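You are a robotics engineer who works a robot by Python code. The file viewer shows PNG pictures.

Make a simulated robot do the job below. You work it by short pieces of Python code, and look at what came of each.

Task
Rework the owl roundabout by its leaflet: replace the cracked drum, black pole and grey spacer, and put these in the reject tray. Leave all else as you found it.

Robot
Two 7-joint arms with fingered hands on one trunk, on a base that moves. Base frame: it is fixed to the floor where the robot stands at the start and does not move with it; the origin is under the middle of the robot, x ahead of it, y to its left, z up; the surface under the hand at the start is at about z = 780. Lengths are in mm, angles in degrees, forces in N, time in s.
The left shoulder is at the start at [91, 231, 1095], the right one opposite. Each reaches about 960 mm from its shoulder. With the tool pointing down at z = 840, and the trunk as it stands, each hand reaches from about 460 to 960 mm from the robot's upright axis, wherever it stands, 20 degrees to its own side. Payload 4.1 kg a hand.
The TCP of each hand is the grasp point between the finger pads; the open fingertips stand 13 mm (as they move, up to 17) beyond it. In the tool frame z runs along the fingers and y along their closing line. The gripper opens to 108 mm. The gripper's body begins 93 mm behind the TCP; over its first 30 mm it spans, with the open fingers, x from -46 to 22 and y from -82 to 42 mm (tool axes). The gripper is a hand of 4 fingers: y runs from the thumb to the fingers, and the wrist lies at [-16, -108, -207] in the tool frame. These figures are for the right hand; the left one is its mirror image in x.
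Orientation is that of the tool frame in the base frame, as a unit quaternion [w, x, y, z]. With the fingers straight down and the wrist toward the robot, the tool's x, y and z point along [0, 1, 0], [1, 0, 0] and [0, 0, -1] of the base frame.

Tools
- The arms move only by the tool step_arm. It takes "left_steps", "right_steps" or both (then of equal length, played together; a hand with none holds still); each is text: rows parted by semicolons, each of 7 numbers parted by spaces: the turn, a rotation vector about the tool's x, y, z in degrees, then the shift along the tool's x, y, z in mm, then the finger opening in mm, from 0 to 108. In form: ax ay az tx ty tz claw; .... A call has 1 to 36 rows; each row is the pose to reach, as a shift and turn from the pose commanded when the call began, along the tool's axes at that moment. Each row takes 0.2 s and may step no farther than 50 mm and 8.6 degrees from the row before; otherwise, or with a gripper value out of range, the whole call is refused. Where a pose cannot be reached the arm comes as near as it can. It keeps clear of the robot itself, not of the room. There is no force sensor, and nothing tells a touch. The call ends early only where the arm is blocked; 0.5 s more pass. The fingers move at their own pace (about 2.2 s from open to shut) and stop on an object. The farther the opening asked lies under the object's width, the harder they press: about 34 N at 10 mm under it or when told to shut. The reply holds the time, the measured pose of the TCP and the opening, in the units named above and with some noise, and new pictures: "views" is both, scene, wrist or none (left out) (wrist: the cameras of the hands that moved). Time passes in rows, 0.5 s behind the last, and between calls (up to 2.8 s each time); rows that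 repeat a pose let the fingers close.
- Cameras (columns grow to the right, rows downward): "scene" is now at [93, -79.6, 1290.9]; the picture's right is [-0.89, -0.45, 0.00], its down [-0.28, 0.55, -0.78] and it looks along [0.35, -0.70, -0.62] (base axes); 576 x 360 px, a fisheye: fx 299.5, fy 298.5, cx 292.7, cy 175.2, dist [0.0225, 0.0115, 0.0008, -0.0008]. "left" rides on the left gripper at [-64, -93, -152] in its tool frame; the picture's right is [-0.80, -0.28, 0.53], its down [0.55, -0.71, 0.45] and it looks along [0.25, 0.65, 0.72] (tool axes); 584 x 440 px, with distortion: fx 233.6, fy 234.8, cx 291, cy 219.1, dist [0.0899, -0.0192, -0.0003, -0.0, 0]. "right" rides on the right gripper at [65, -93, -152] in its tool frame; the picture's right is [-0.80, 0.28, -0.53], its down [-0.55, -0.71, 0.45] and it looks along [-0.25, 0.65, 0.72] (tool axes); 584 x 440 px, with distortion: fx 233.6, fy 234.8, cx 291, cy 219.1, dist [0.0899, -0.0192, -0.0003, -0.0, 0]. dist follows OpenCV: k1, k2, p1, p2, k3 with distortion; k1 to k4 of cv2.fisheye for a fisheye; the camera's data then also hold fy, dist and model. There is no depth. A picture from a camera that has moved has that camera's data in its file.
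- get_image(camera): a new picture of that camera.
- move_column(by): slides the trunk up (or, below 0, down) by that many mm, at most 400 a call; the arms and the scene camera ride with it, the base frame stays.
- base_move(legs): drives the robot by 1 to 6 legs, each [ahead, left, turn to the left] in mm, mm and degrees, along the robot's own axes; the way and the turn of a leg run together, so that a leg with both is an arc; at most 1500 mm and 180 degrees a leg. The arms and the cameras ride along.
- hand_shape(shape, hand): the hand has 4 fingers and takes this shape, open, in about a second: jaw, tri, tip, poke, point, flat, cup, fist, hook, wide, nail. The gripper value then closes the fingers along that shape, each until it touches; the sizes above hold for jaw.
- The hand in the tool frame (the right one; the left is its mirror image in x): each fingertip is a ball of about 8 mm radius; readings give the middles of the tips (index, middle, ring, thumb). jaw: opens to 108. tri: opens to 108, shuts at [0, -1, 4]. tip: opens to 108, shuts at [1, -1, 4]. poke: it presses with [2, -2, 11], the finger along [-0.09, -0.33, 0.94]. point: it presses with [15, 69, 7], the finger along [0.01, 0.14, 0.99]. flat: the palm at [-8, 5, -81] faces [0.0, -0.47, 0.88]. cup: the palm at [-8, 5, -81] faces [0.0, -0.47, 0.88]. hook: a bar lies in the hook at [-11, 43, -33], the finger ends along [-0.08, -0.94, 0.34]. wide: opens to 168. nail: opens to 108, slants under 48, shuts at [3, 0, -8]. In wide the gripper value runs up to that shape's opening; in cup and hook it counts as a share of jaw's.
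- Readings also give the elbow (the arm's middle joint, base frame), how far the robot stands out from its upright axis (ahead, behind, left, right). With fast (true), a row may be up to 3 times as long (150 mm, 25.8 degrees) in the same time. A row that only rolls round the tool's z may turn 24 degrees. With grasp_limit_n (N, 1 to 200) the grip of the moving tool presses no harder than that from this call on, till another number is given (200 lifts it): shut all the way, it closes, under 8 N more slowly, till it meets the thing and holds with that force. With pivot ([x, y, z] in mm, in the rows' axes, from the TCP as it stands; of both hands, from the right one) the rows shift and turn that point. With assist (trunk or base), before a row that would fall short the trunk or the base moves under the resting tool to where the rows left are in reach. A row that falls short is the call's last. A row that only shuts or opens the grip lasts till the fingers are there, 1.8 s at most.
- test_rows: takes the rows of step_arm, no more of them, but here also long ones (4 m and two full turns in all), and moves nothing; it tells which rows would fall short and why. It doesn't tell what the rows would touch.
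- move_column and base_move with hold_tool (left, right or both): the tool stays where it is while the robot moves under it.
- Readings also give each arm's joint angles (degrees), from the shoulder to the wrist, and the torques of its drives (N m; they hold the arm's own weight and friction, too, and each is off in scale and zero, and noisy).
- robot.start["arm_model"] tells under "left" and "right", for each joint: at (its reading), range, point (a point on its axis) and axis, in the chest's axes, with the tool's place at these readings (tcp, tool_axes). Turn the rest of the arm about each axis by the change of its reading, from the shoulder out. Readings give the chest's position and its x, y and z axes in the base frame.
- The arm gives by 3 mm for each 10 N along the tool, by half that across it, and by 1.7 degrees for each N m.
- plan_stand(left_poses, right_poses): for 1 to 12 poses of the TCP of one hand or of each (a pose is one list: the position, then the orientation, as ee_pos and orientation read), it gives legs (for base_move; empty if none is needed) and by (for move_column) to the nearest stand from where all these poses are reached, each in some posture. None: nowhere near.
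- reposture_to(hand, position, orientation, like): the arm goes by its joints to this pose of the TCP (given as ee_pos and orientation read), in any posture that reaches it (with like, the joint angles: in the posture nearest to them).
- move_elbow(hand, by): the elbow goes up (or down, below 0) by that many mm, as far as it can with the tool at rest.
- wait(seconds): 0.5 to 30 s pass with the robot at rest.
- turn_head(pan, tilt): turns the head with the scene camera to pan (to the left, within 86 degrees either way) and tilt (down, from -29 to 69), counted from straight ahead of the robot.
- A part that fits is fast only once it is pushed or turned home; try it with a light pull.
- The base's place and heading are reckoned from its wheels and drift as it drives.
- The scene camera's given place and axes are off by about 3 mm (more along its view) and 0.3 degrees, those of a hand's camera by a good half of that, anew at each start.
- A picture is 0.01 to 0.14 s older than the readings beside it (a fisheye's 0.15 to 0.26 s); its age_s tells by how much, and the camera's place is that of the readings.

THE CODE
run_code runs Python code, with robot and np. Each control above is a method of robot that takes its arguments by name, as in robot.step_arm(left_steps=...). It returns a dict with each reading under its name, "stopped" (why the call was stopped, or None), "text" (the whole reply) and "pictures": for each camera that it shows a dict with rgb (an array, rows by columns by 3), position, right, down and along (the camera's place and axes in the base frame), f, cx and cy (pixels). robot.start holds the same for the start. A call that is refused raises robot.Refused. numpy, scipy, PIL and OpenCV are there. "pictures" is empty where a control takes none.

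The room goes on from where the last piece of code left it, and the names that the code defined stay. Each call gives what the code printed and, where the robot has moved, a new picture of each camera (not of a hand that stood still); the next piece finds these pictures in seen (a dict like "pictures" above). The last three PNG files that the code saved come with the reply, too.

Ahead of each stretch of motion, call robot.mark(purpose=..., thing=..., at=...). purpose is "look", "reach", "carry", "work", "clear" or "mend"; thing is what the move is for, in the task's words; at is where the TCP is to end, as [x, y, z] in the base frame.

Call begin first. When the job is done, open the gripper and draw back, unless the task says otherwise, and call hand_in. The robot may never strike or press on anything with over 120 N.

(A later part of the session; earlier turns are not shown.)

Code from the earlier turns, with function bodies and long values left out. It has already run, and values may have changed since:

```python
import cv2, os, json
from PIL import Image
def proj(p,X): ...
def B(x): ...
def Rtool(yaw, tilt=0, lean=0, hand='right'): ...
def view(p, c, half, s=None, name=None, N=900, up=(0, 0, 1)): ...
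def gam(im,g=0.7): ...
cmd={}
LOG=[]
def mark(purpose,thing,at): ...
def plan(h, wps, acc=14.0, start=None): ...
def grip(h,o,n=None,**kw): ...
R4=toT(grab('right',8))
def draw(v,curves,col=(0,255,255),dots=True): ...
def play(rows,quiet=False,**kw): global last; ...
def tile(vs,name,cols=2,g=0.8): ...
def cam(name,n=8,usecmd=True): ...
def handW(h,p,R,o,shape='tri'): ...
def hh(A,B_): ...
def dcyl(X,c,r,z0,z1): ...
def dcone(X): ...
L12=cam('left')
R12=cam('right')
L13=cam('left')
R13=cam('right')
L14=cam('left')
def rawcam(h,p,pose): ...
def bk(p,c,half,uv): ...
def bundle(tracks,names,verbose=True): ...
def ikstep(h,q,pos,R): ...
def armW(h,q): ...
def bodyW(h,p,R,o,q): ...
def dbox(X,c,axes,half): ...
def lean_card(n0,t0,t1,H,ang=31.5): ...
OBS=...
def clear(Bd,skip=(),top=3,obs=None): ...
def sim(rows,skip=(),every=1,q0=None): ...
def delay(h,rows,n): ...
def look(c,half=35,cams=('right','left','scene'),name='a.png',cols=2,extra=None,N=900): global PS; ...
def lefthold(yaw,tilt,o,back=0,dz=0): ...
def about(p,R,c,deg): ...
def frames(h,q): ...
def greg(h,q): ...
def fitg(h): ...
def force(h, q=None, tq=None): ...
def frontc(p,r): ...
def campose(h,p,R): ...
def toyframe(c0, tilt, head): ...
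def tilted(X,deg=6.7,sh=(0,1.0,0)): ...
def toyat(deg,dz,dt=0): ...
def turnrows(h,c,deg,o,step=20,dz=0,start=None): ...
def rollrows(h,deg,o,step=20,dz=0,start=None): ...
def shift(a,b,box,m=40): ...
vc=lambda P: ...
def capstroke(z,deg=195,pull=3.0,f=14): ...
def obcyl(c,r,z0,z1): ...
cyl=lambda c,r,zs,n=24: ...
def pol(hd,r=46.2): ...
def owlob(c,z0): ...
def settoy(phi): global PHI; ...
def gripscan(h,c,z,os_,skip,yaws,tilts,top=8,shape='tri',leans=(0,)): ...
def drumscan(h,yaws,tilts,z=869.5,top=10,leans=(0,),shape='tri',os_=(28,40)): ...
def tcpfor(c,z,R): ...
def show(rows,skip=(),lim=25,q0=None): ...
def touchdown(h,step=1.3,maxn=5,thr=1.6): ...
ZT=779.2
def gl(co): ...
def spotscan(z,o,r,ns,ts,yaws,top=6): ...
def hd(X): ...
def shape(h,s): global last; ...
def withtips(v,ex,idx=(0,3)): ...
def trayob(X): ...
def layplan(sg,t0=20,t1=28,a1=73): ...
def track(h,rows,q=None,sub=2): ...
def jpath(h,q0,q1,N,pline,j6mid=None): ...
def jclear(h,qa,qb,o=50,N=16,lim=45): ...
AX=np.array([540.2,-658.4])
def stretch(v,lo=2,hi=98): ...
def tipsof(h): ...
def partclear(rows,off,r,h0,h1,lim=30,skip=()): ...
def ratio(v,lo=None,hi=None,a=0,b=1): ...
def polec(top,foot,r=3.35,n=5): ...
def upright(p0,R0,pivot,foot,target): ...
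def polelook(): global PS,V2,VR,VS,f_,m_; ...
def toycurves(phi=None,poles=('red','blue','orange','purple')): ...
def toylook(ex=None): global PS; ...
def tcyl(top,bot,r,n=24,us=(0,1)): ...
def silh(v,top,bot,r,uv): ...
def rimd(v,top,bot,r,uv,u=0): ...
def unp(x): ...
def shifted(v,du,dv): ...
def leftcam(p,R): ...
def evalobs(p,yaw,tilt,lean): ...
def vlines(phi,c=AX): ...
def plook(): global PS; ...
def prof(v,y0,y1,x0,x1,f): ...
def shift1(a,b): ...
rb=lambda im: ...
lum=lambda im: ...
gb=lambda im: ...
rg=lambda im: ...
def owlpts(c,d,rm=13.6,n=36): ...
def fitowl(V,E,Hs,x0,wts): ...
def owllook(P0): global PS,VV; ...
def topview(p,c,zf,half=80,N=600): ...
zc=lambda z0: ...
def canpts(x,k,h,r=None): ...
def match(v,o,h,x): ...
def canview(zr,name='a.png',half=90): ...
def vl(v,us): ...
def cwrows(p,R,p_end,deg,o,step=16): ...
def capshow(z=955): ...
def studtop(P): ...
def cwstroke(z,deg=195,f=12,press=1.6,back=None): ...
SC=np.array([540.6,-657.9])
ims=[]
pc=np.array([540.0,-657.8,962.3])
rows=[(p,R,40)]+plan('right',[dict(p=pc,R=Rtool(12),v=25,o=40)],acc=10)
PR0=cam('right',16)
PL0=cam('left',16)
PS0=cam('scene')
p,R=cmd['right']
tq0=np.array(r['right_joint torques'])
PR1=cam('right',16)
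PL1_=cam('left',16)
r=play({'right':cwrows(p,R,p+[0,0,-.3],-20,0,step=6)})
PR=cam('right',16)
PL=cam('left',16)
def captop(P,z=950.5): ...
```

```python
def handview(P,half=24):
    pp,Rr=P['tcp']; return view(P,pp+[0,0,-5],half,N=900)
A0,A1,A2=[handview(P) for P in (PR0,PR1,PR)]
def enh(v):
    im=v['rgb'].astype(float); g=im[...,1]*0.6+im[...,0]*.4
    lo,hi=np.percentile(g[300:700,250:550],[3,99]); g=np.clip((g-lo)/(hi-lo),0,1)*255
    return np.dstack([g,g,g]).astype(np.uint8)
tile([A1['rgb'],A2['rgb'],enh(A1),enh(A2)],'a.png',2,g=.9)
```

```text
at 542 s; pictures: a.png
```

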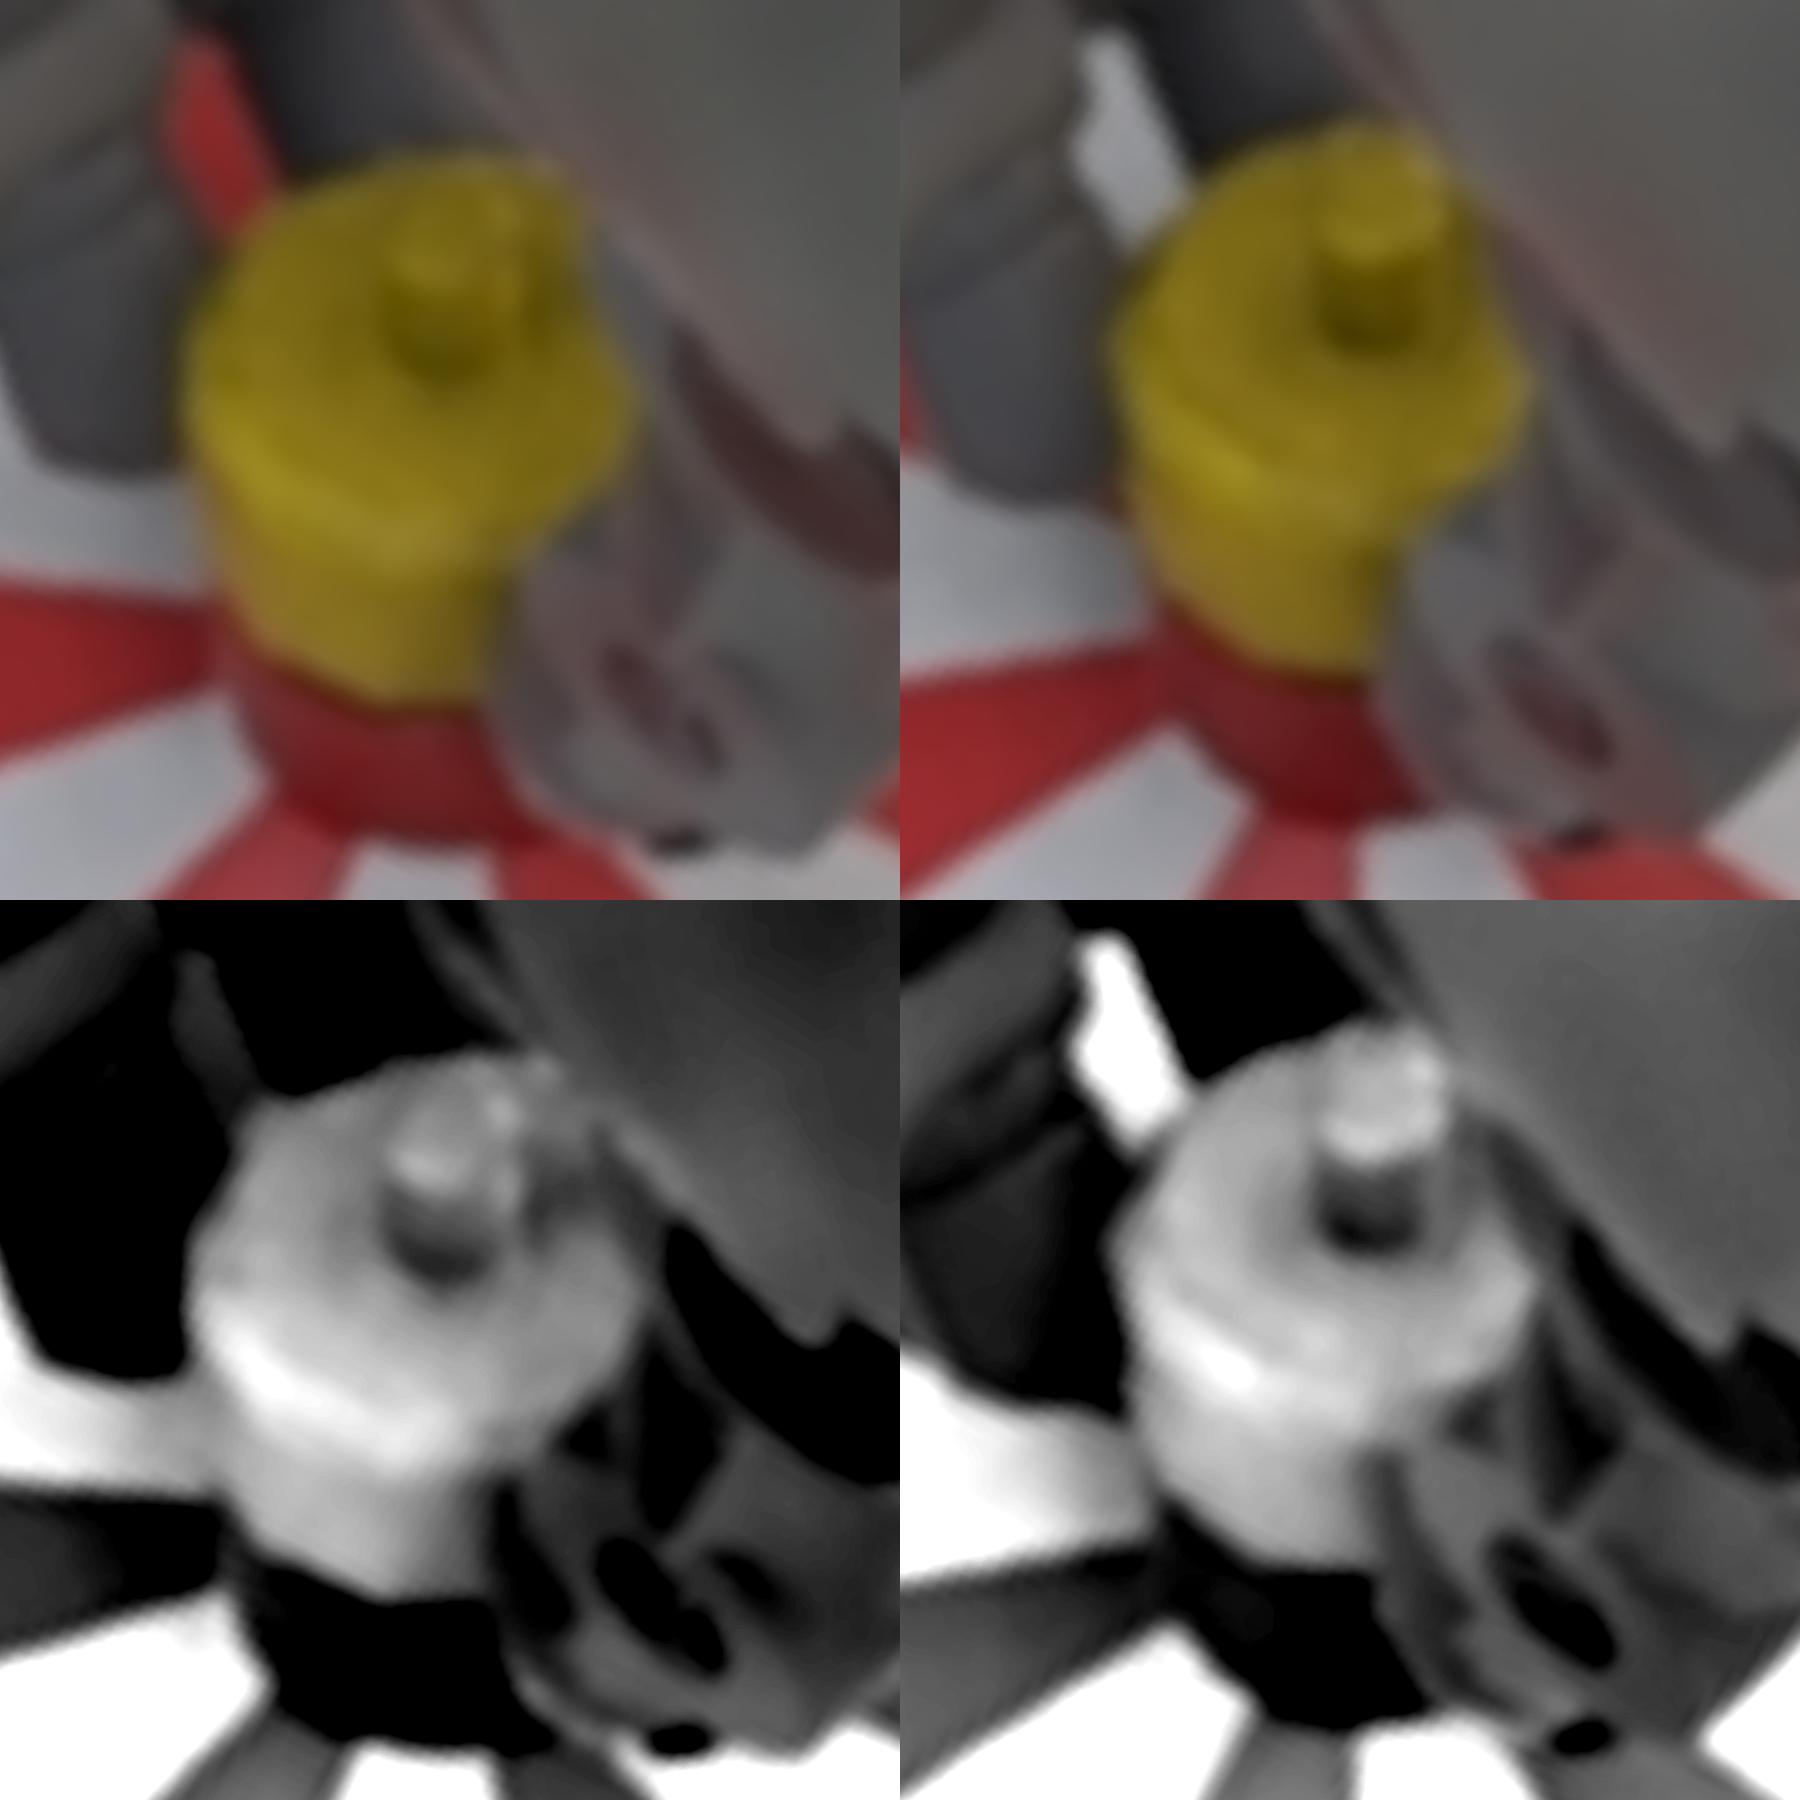

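```python
p,R=cmd['right']
mark('clear','yellow cap',p)
r=play({'right':[(p,R,40)]}); print(force('right'))
PR2=cam('right',24);PL=cam('left',16);PSn=cam('scene'); print(studtop(PL))
def polar(P,c,z,r0=9,r1=18):
    a=np.radians(np.linspace(40,280,1440)); rr=np.linspace(r1,r0,300)
    A,Rr=np.meshgrid(a,rr); X=np.c_[(c[0]+Rr*np.cos(A)).ravel(),(c[1]+Rr*np.sin(A)).ravel(),np.full(A.size,z)]
    uv=proj(P,X).astype(np.float32)
    return cv2.remap(P['rgb'],uv[:,0].reshape(A.shape),uv[:,1].reshape(A.shape),cv2.INTER_CUBIC)
A0,A2=[view(P,(540,-657.8,955),22,N=900) for P in (PR0,PR2)]
tile([A0,A2],'a.png',2)
```

```text
right rows 1 cmd [ 540.  -657.8  962. ] err [0.9 2.1 0.9] [-0.17, 0.16, 0.05] open 41.4 tips [[8.5, 27.2, 3.4], [-9.1, 27.9, 4.0], [-26.9, -7.4, -60.4], [-1.7, -29.8, 2.5]] 
   q [96.2, 74.0, -97.9, 135.3, 54.4, -70.6, 99.5] tq [16.84, 4.41, 8.49, -2.37, -1.64, -0.19, 0.02] elb [ 275.4 -956.  1249.6] t 544.5
([0.1, 0.2, -0.4], [0.9, 0.3, 0.9])
973.7754599328856
at 544 s; pictures: scene, right, a.png
```

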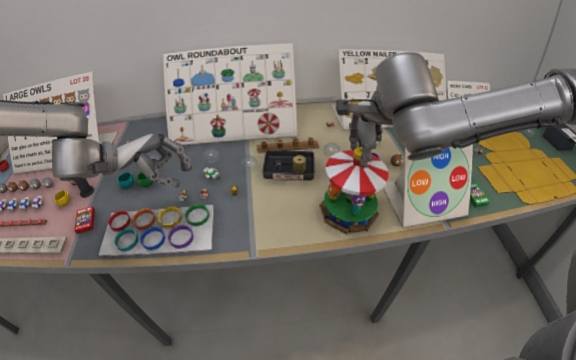

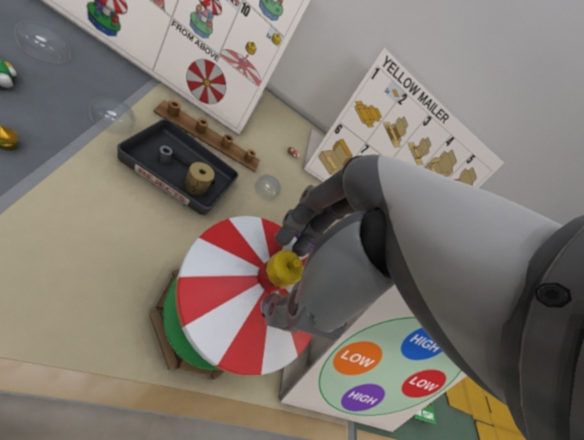

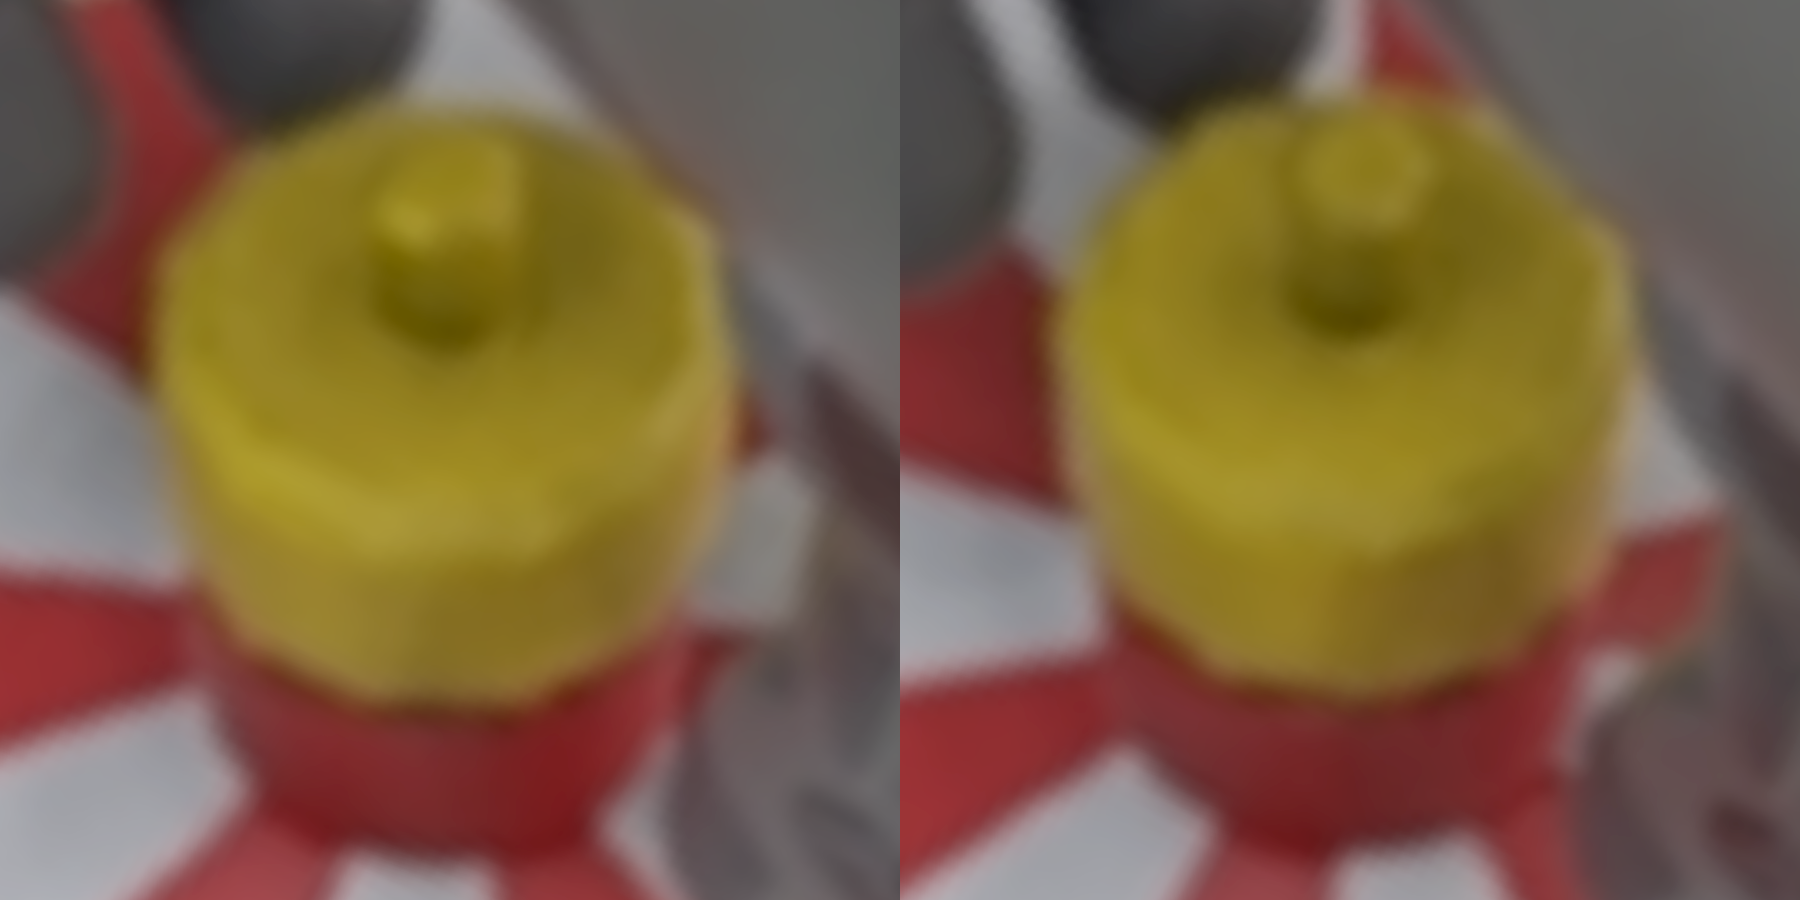

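```python
for l in LOG:
    if l['t']<75 and l['h']=='right' and l['t']>15:
        R_=l['cmd'][1]; print(l['cmd'][0].round(1),round(np.degrees(np.arctan2(R_[1,1],R_[0,1])),1),round(np.degrees(np.arccos(-R_[2,2])),1),(l['p']-l['cmd'][0]).round(1),l['o'],l['tips'][[0,1,3]].round(1).tolist(),round(l['t'],1))
FN=np.array([642,-380.])
V3=[view(pp,(642,-380,795),28) for pp in (PR2,PL,PSn)]
tile([draw(v,cyl(FN,8,[ZT])+cyl(FN,1,[ZT+34.5],6)) for v in V3],'a.png',3)
tile([view(pp,(AX[0],AX[1],978),28) for pp in (R4,L12,R12,L13,R13,L14)],'b.png',3)
```

```text
[ 543. -659. 1028.] 40.0 0.0 [-0.5 -0.4 -0.7] 48.1 [[8.7, 32.6, 3.3], [-10.6, 30.2, 3.8], [-2.8, -32.5, 2.5]] 20.8
[ 540.5 -657.6  986.5] 40.0 0.0 [-0.1 -0.8  0.2] 33.6 [[9.2, 24.3, 3.1], [-9.2, 24.1, 3.3], [-2.2, -24.2, 2.8]] 22.0
[ 540.5 -657.6  986.5] 40.0 0.0 [ 0.9  0.6 -1.2] 11.4 [[9.9, 9.3, 3.9], [-8.6, 13.2, 3.8], [-0.2, -15.6, 3.2]] 23.5
[ 540.5 -657.6  993. ] 40.0 0.0 [-0.3 -0.3 -1.9] 8.9 [[9.9, 9.3, 3.9], [-10.5, 13.0, 4.0], [-0.2, -13.7, 3.1]] 24.8
[ 540.5 -657.6  986.5] 40.0 0.0 [-0.4 -0.4 -0.3] 9.0 [[10.7, 9.0, 4.2], [-8.9, 13.2, 4.2], [-0.2, -15.8, 3.4]] 26.0
[ 540.5 -657.6  996. ] 40.0 0.0 [-1.7 -0.2 -0.9] 2.8 [[7.3, 3.9, 3.5], [-11.3, 8.9, 5.1], [2.2, -4.4, -0.2]] 34.4
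[ 541.  -657.8  980. ] 40.0 0.0 [ 1.3 -0.  -0.2] 30.7 [[8.3, 22.9, 4.2], [-8.3, 21.3, 4.2], [-1.6, -23.9, 3.0]] 37.4
[ 541.  -657.8  980. ] 40.0 0.0 [-0.8 -0.5 -1.7] 8.5 [[9.5, 6.8, 3.5], [-9.3, 10.3, 4.1], [-0.2, -14.3, 1.9]] 38.9
[ 541.  -657.8  989. ] 40.0 0.0 [0.2 0.9 0. ] 5.4 [[7.9, 2.1, 2.5], [-11.0, 8.1, 4.3], [1.5, -8.1, 1.6]] 40.2
[ 541.  -657.8  989. ] 40.0 0.0 [ 0.2  0.9 -0.2] 3.8 [[9.3, 5.2, 4.6], [-9.0, 8.3, 3.8], [1.0, -11.9, 2.9]] 40.9
[ 541.  -657.8 1015. ] 40.0 0.0 [ 0.6 -1.3  2.1] 5.7 [[9.3, 5.2, 4.6], [-10.5, 6.7, 4.0], [0.1, -11.4, 2.2]] 42.2
[ 640. -380.  794.] 20.0 0.0 [-0.3  1.   0.7] 2.4 [[9.3, 5.2, 4.6], [-9.3, 6.9, 3.8], [0.9, -12.2, 2.5]] 48.4
[ 640. -380.  794.] 20.0 0.0 [-0.2  1.1  0.8] 28.4 [[10.2, 22.2, 4.4], [-9.2, 22.9, 4.3], [-2.2, -23.2, 3.1]] 50.0
[ 540.3 -658.   964.5] 42.0 0.0 [1.7 1.7 1. ] 41.4 [[10.2, 28.5, 4.1], [-9.1, 30.6, 4.2], [-2.3, -30.7, 4.3]] 54.5
[ 539.3 -659.4  963.7] 42.0 0.0 [1.9 0.8 0.1] 19.6 [[8.5, 15.3, 3.8], [-9.2, 17.7, 3.8], [-0.4, -15.1, 2.2]] 59.1
[ 539.3 -659.4  973.7] 42.0 0.0 [1.  1.1 2. ] 12.6 [[7.8, 8.4, 3.1], [-10.6, 13.9, 3.8], [1.3, -4.7, -0.1]] 61.2
[ 539.6 -659.3  961. ] 42.0 0.0 [-0.2  0.7 -0.8] 31.9 [[9.5, 25.1, 4.6], [-9.9, 25.1, 5.1], [-1.8, -24.9, 4.7]] 62.9
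[ 539.6 -659.3  961. ] 42.0 0.0 [-0.4 -0.9  0.6] 15.6 [[9.0, 13.2, 3.2], [-9.6, 15.6, 3.1], [0.6, -13.3, 1.9]] 64.2
[ 539.6 -659.3  968. ] 42.0 0.0 [-1.1 -0.4 -5.4] 13.5 [[10.2, 11.8, 4.3], [-11.2, 15.3, 2.9], [0.7, -12.7, 1.9]] 65.2
[ 539.6 -659.3  972. ] 42.0 0.0 [ 0.6 -1.5 -6.2] 11.0 [[10.5, 12.8, 3.8], [-10.3, 15.7, 4.4], [1.2, -10.4, 1.8]] 66.2
[ 540.1 -659.6  972. ] 66.0 0.0 [-0.4  1.5  2.1] 4.4 [[11.8, 6.7, 2.8], [-10.7, -6.0, -5.3], [7.3, 14.4, -8.8]] 67.6
[ 540. -659.  977.] 42.0 0.0 [-0.6  1.3 -0.4] 35.0 [[9.7, 24.9, 4.2], [-10.4, 24.6, 4.1], [-1.6, -25.4, 2.3]] 72.5
at 544 s; pictures: a.png, b.png
```

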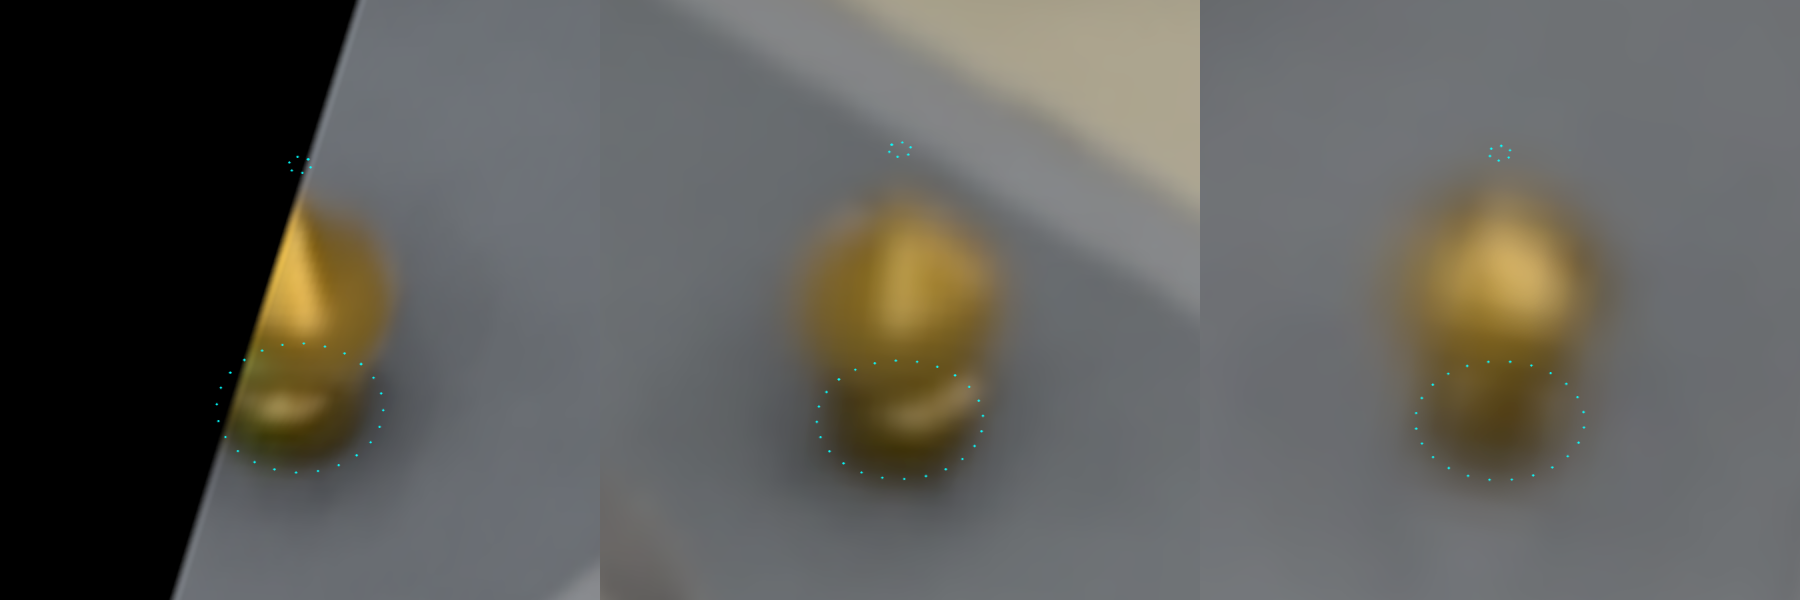

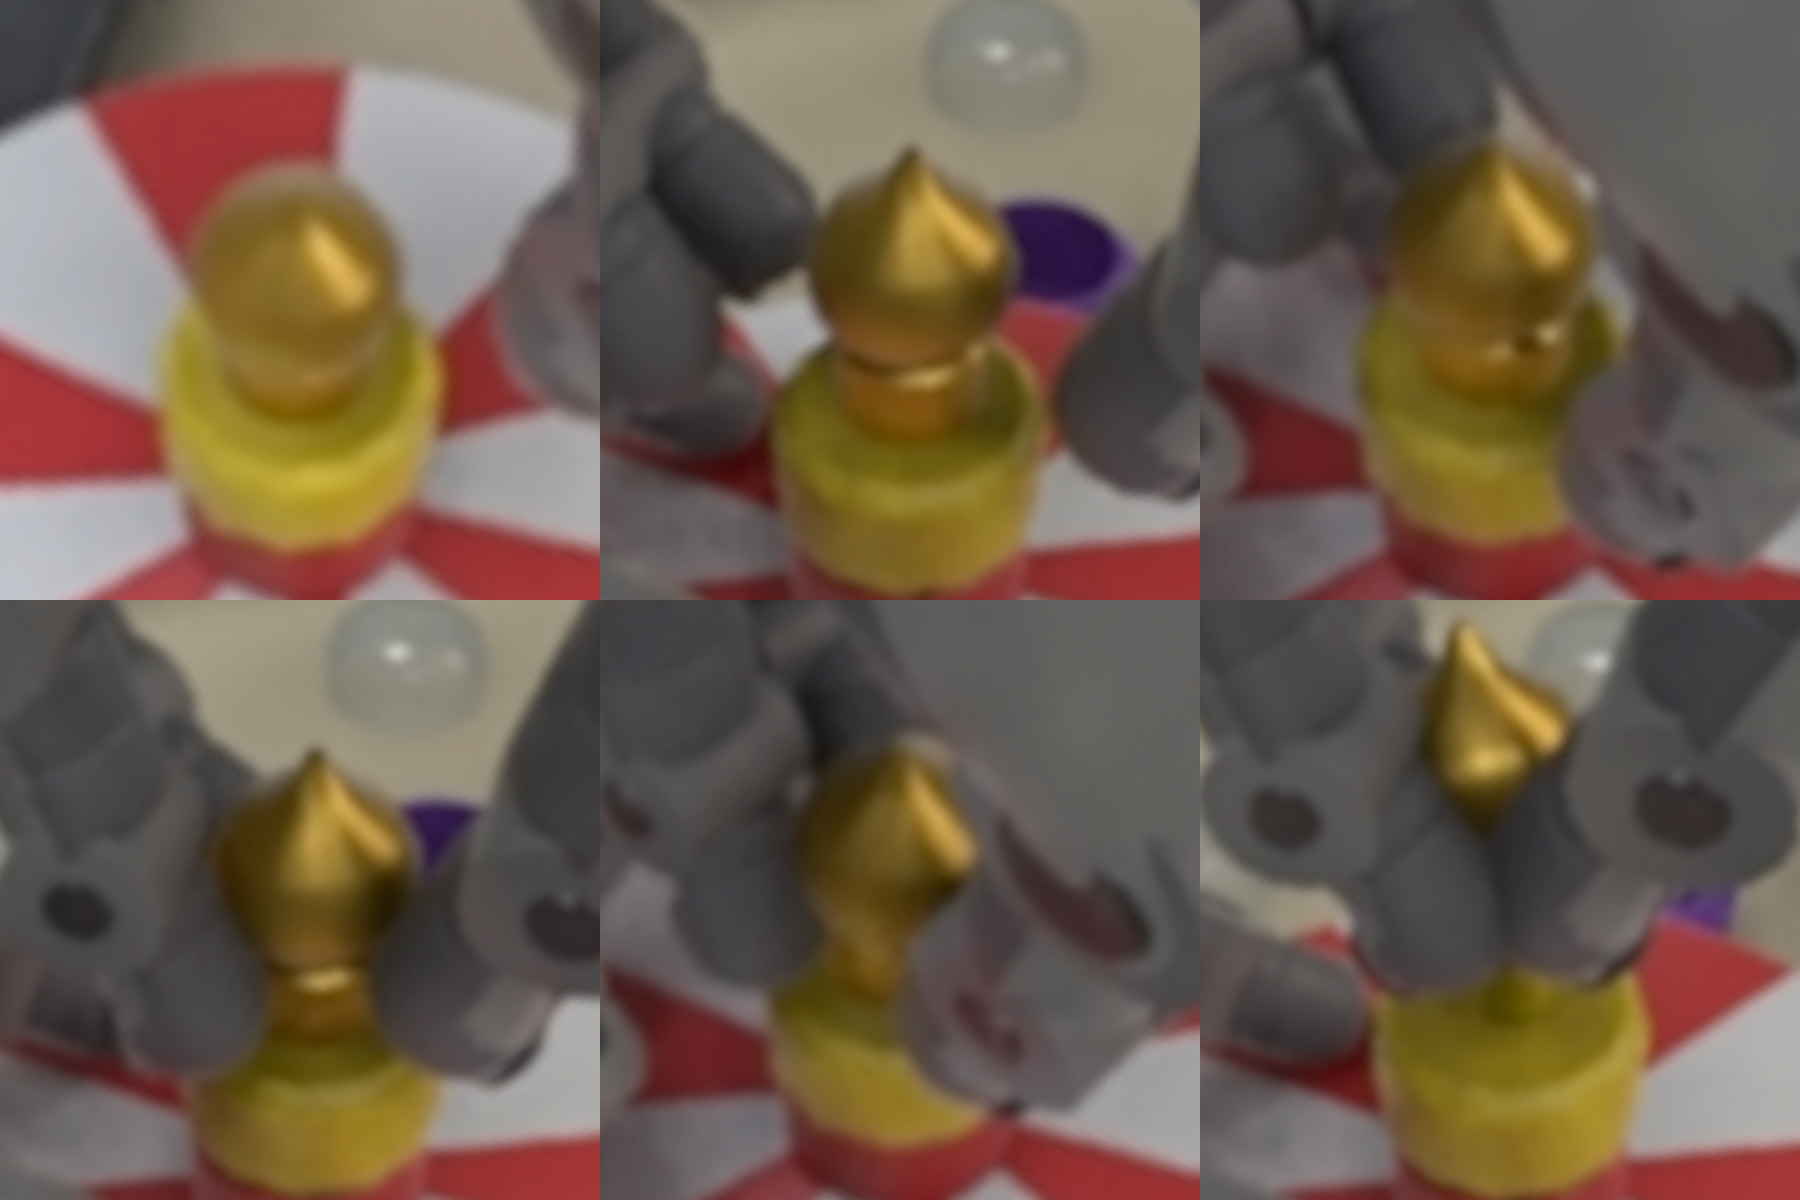

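```python
OBS['can2']=lambda P: np.hypot(np.maximum(np.hypot(P[:,0]-AX[0],P[:,1]-AX[1])-69,0),np.maximum(P[:,2]-np.clip(935-(np.hypot(P[:,0]-AX[0],P[:,1]-AX[1])-12)*.37,914,935),0))-P[:,3]
p,R=cmd['right']
for yw in (20,40,60):
    rows=plan('right',[dict(p=p+[0,0,44],v=20,b=12,o=40),dict(p=(600,-520,1000),R=Rtool(yw*.7),v=45,b=45,o=32),dict(p=(640,-392,900),R=Rtool(yw),v=45,b=30),dict(p=(641.5,-380,832),R=Rtool(yw),v=26,o=32)],acc=12)
    print(yw,len(rows)); show({'right':rows+[(np.array([641.5,-380,794]),Rtool(yw),30)]},lim=25)
```

```text
20 17
rows 18 arm-arm (63.1, 'indextip', 'camera', 17)
  right [('table', 2.8, 'thumbtip', 17), ('finial', 4.5, 'thumbtip', 17), ('axle', 15.2, 'thumbtip', 0), ] q [ 85.7  29.3 -99.6  94.4  44.6 -52.   86.1] elb [ 424.5 -731.6 1114.7]
40 18
rows 19 arm-arm (65.5, 'index', 'palm', 17)
  right [('table', 2.8, 'thumbtip', 18), ('finial', 4.4, 'thumbtip', 18), ('axle', 15.2, 'thumbtip', 0), ] q [ 84.4  31.9 -97.8  92.9  51.6 -39.1  61.2] elb [ 421.  -750.4 1112.2]
60 20
rows 21 arm-arm (57.4, 'index', 'palm', 19)
  right [('table', 2.8, 'thumbtip', 20), ('finial', 4.3, 'thumbtip', 20), ('axle', 15.2, 'thumbtip', 0), ] q [ 86.1  32.1 -97.4  89.   75.3 -29.5  24.5] elb [ 421.9 -747.9 1124.4]
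at 544 s; pictures: none, as the robot has not moved
```

```python
yw=25
rows=plan('right',[dict(p=p+[0,0,44],v=20,b=12,o=40),dict(p=(600,-520,1000),R=Rtool(yw*.7),v=45,b=45,o=32),dict(p=(640,-392,900),R=Rtool(yw),v=45,b=30),dict(p=(641.5,-380,832),R=Rtool(yw),v=26,o=32)],acc=12)
mark('reach','gold finial',(641.5,-380,794))
r=play({'right':rows})
PR=cam('right');PL=cam('left');PSn=cam('scene')
def fincurves(c,z): return cyl(c,7,[z,z+9],16)+cyl(c,9.5,[z+19],20)+cyl(c,.5,[z+33],4)
V3=[view(pp,(642,-380,797),32) for pp in (PR,PL,PSn)]
tile([draw(v,fincurves(FN,ZT)) for v in V3],'a.png',3)
tile([view(pp,(AX[0],AX[1],890),120) for pp in (PL,PSn)],'b.png',2)
```

```text
right rows 17 cmd [ 641.5 -380.   832. ] err [ 1.   0.2 -0.7] [-0.05, 0.15, -0.25] open 31.6 tips [[9.6, 22.7, 4.3], [-9.1, 23.9, 3.8], [-27.6, -8.1, -60.0], [-2.7, -24.8, 2.7]] 
   q [87.5, 31.8, -97.6, 96.4, 48.3, -50.5, 79.3] tq [23.22, 6.9, 9.46, -1.6, -1.49, 0.09, 0.08] elb [ 417.9 -743.4 1142.1] t 548.9
at 549 s; pictures: scene, right, a.png, b.png
```

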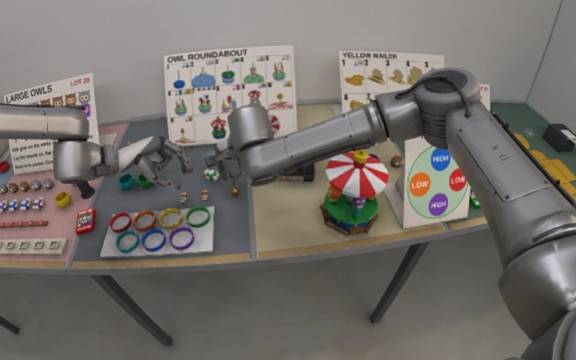

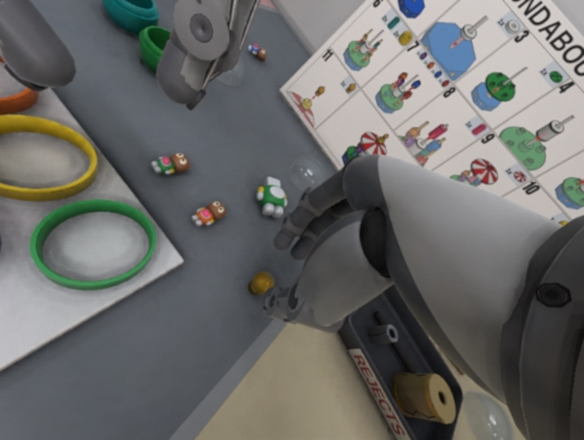

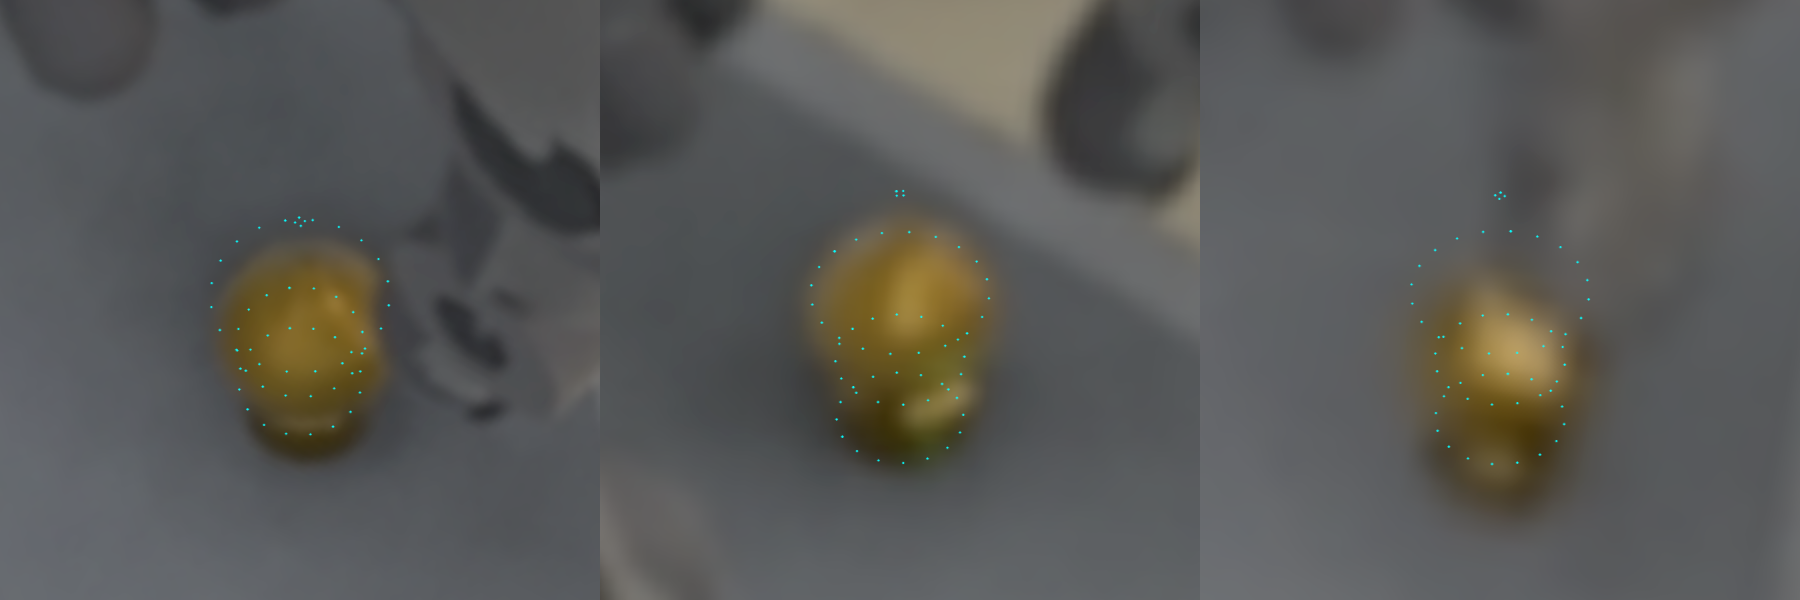

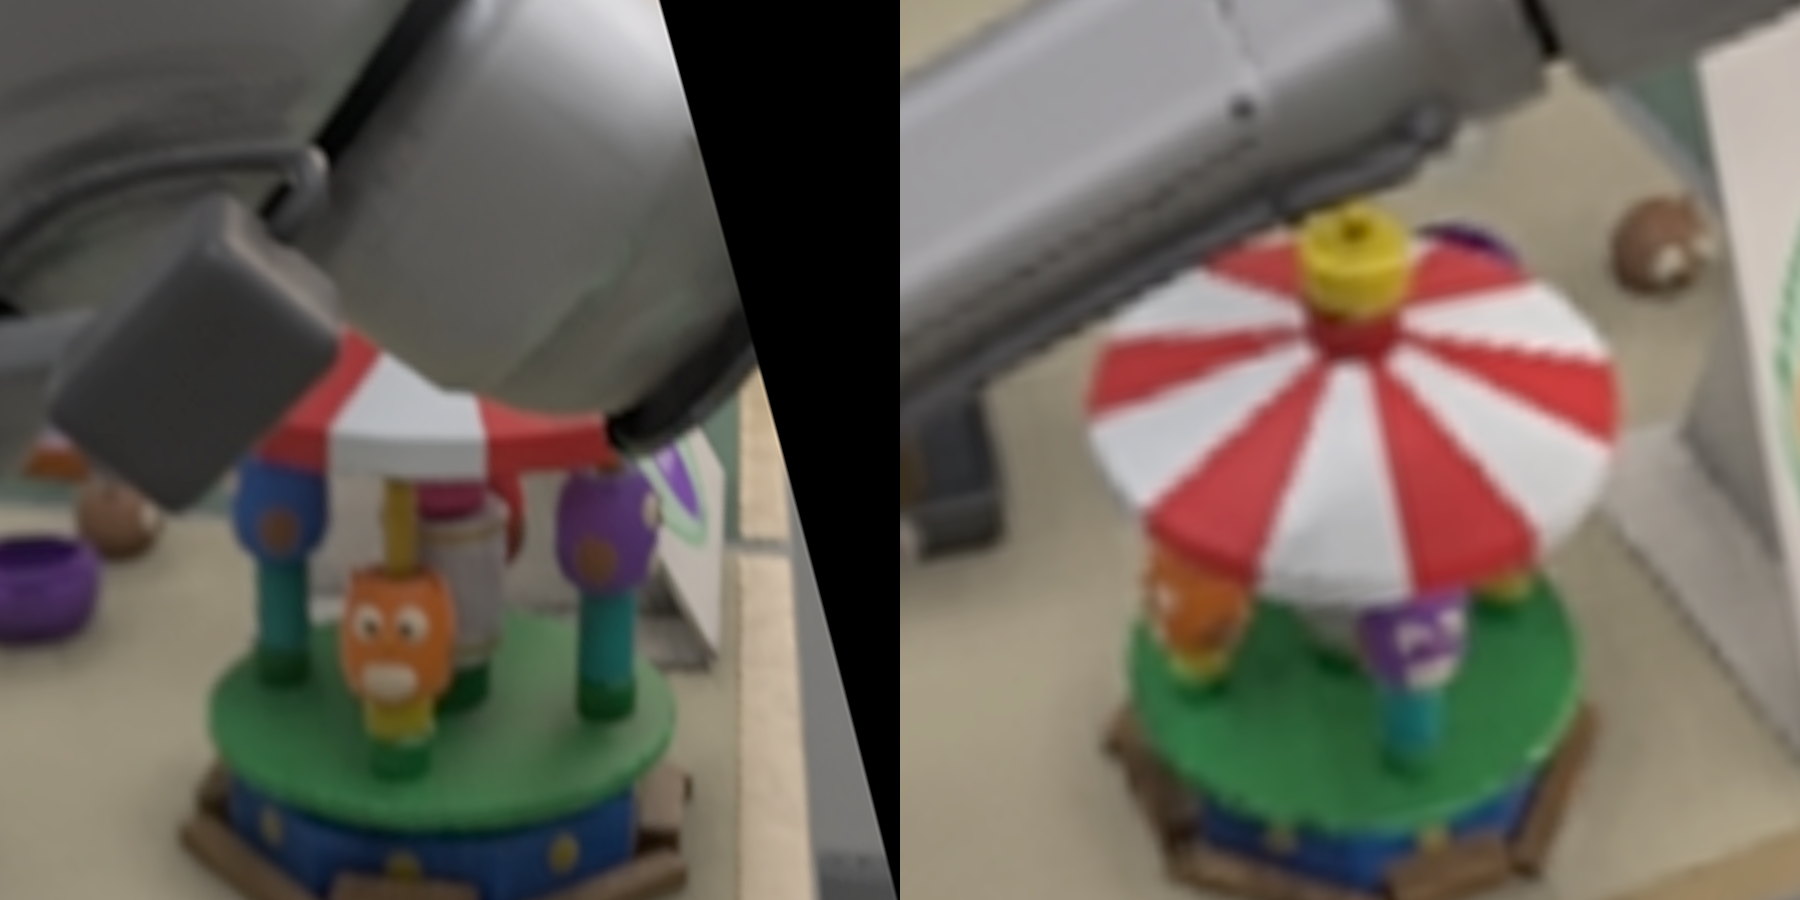

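```python
rows=plan('right',[dict(p=(640.2,-379.8,822),v=10,b=4,o=30),dict(p=(640.2,-379.8,794.2),v=10,o=28)],acc=6)
r=play({'right':rows})
PRa=cam('right');PLa=cam('left')
r=grip('right',0,5)
PR=cam('right');PL=cam('left')
V3=[view(pp,(640,-380,795),28) for pp in (PRa,PLa,PR,PL)]
tile([draw(v,fincurves((639.2,-380.2),ZT)) for v in V3],'a.png',2)
```

```text
right rows 6 cmd [ 640.2 -379.8  794.2] err [ 0.8  1.  -0.1] [-0.05, 0.15, -0.25] open 28.9 tips [[8.7, 21.2, 4.5], [-9.0, 21.6, 4.6], [-27.6, -8.1, -60.0], [-0.5, -22.9, 2.1]] 
   q [83.5, 30.0, -98.1, 94.1, 43.9, -49.7, 80.4] tq [23.16, 6.66, 9.59, -0.9, -1.44, -0.05, 0.08] elb [ 418.2 -739.  1114.2] t 550.4
right rows 1 cmd [ 640.2 -379.8  794.2] err [0.7 0.7 0.3] [-0.05, 0.15, -0.25] open 10.0 tips [[9.8, 11.9, 3.7], [-9.8, 11.6, 3.6], [-27.6, -8.1, -60.0], [0.1, -14.9, 3.3]] 
   q [83.5, 30.0, -98.1, 94.2, 43.8, -49.7, 80.4] tq [23.78, 6.07, 9.21, -1.38, -1.4, 0.04, 0.07] elb [ 418.2 -739.  1114.2] t 551.7
at 552 s; pictures: scene, right, a.png
```

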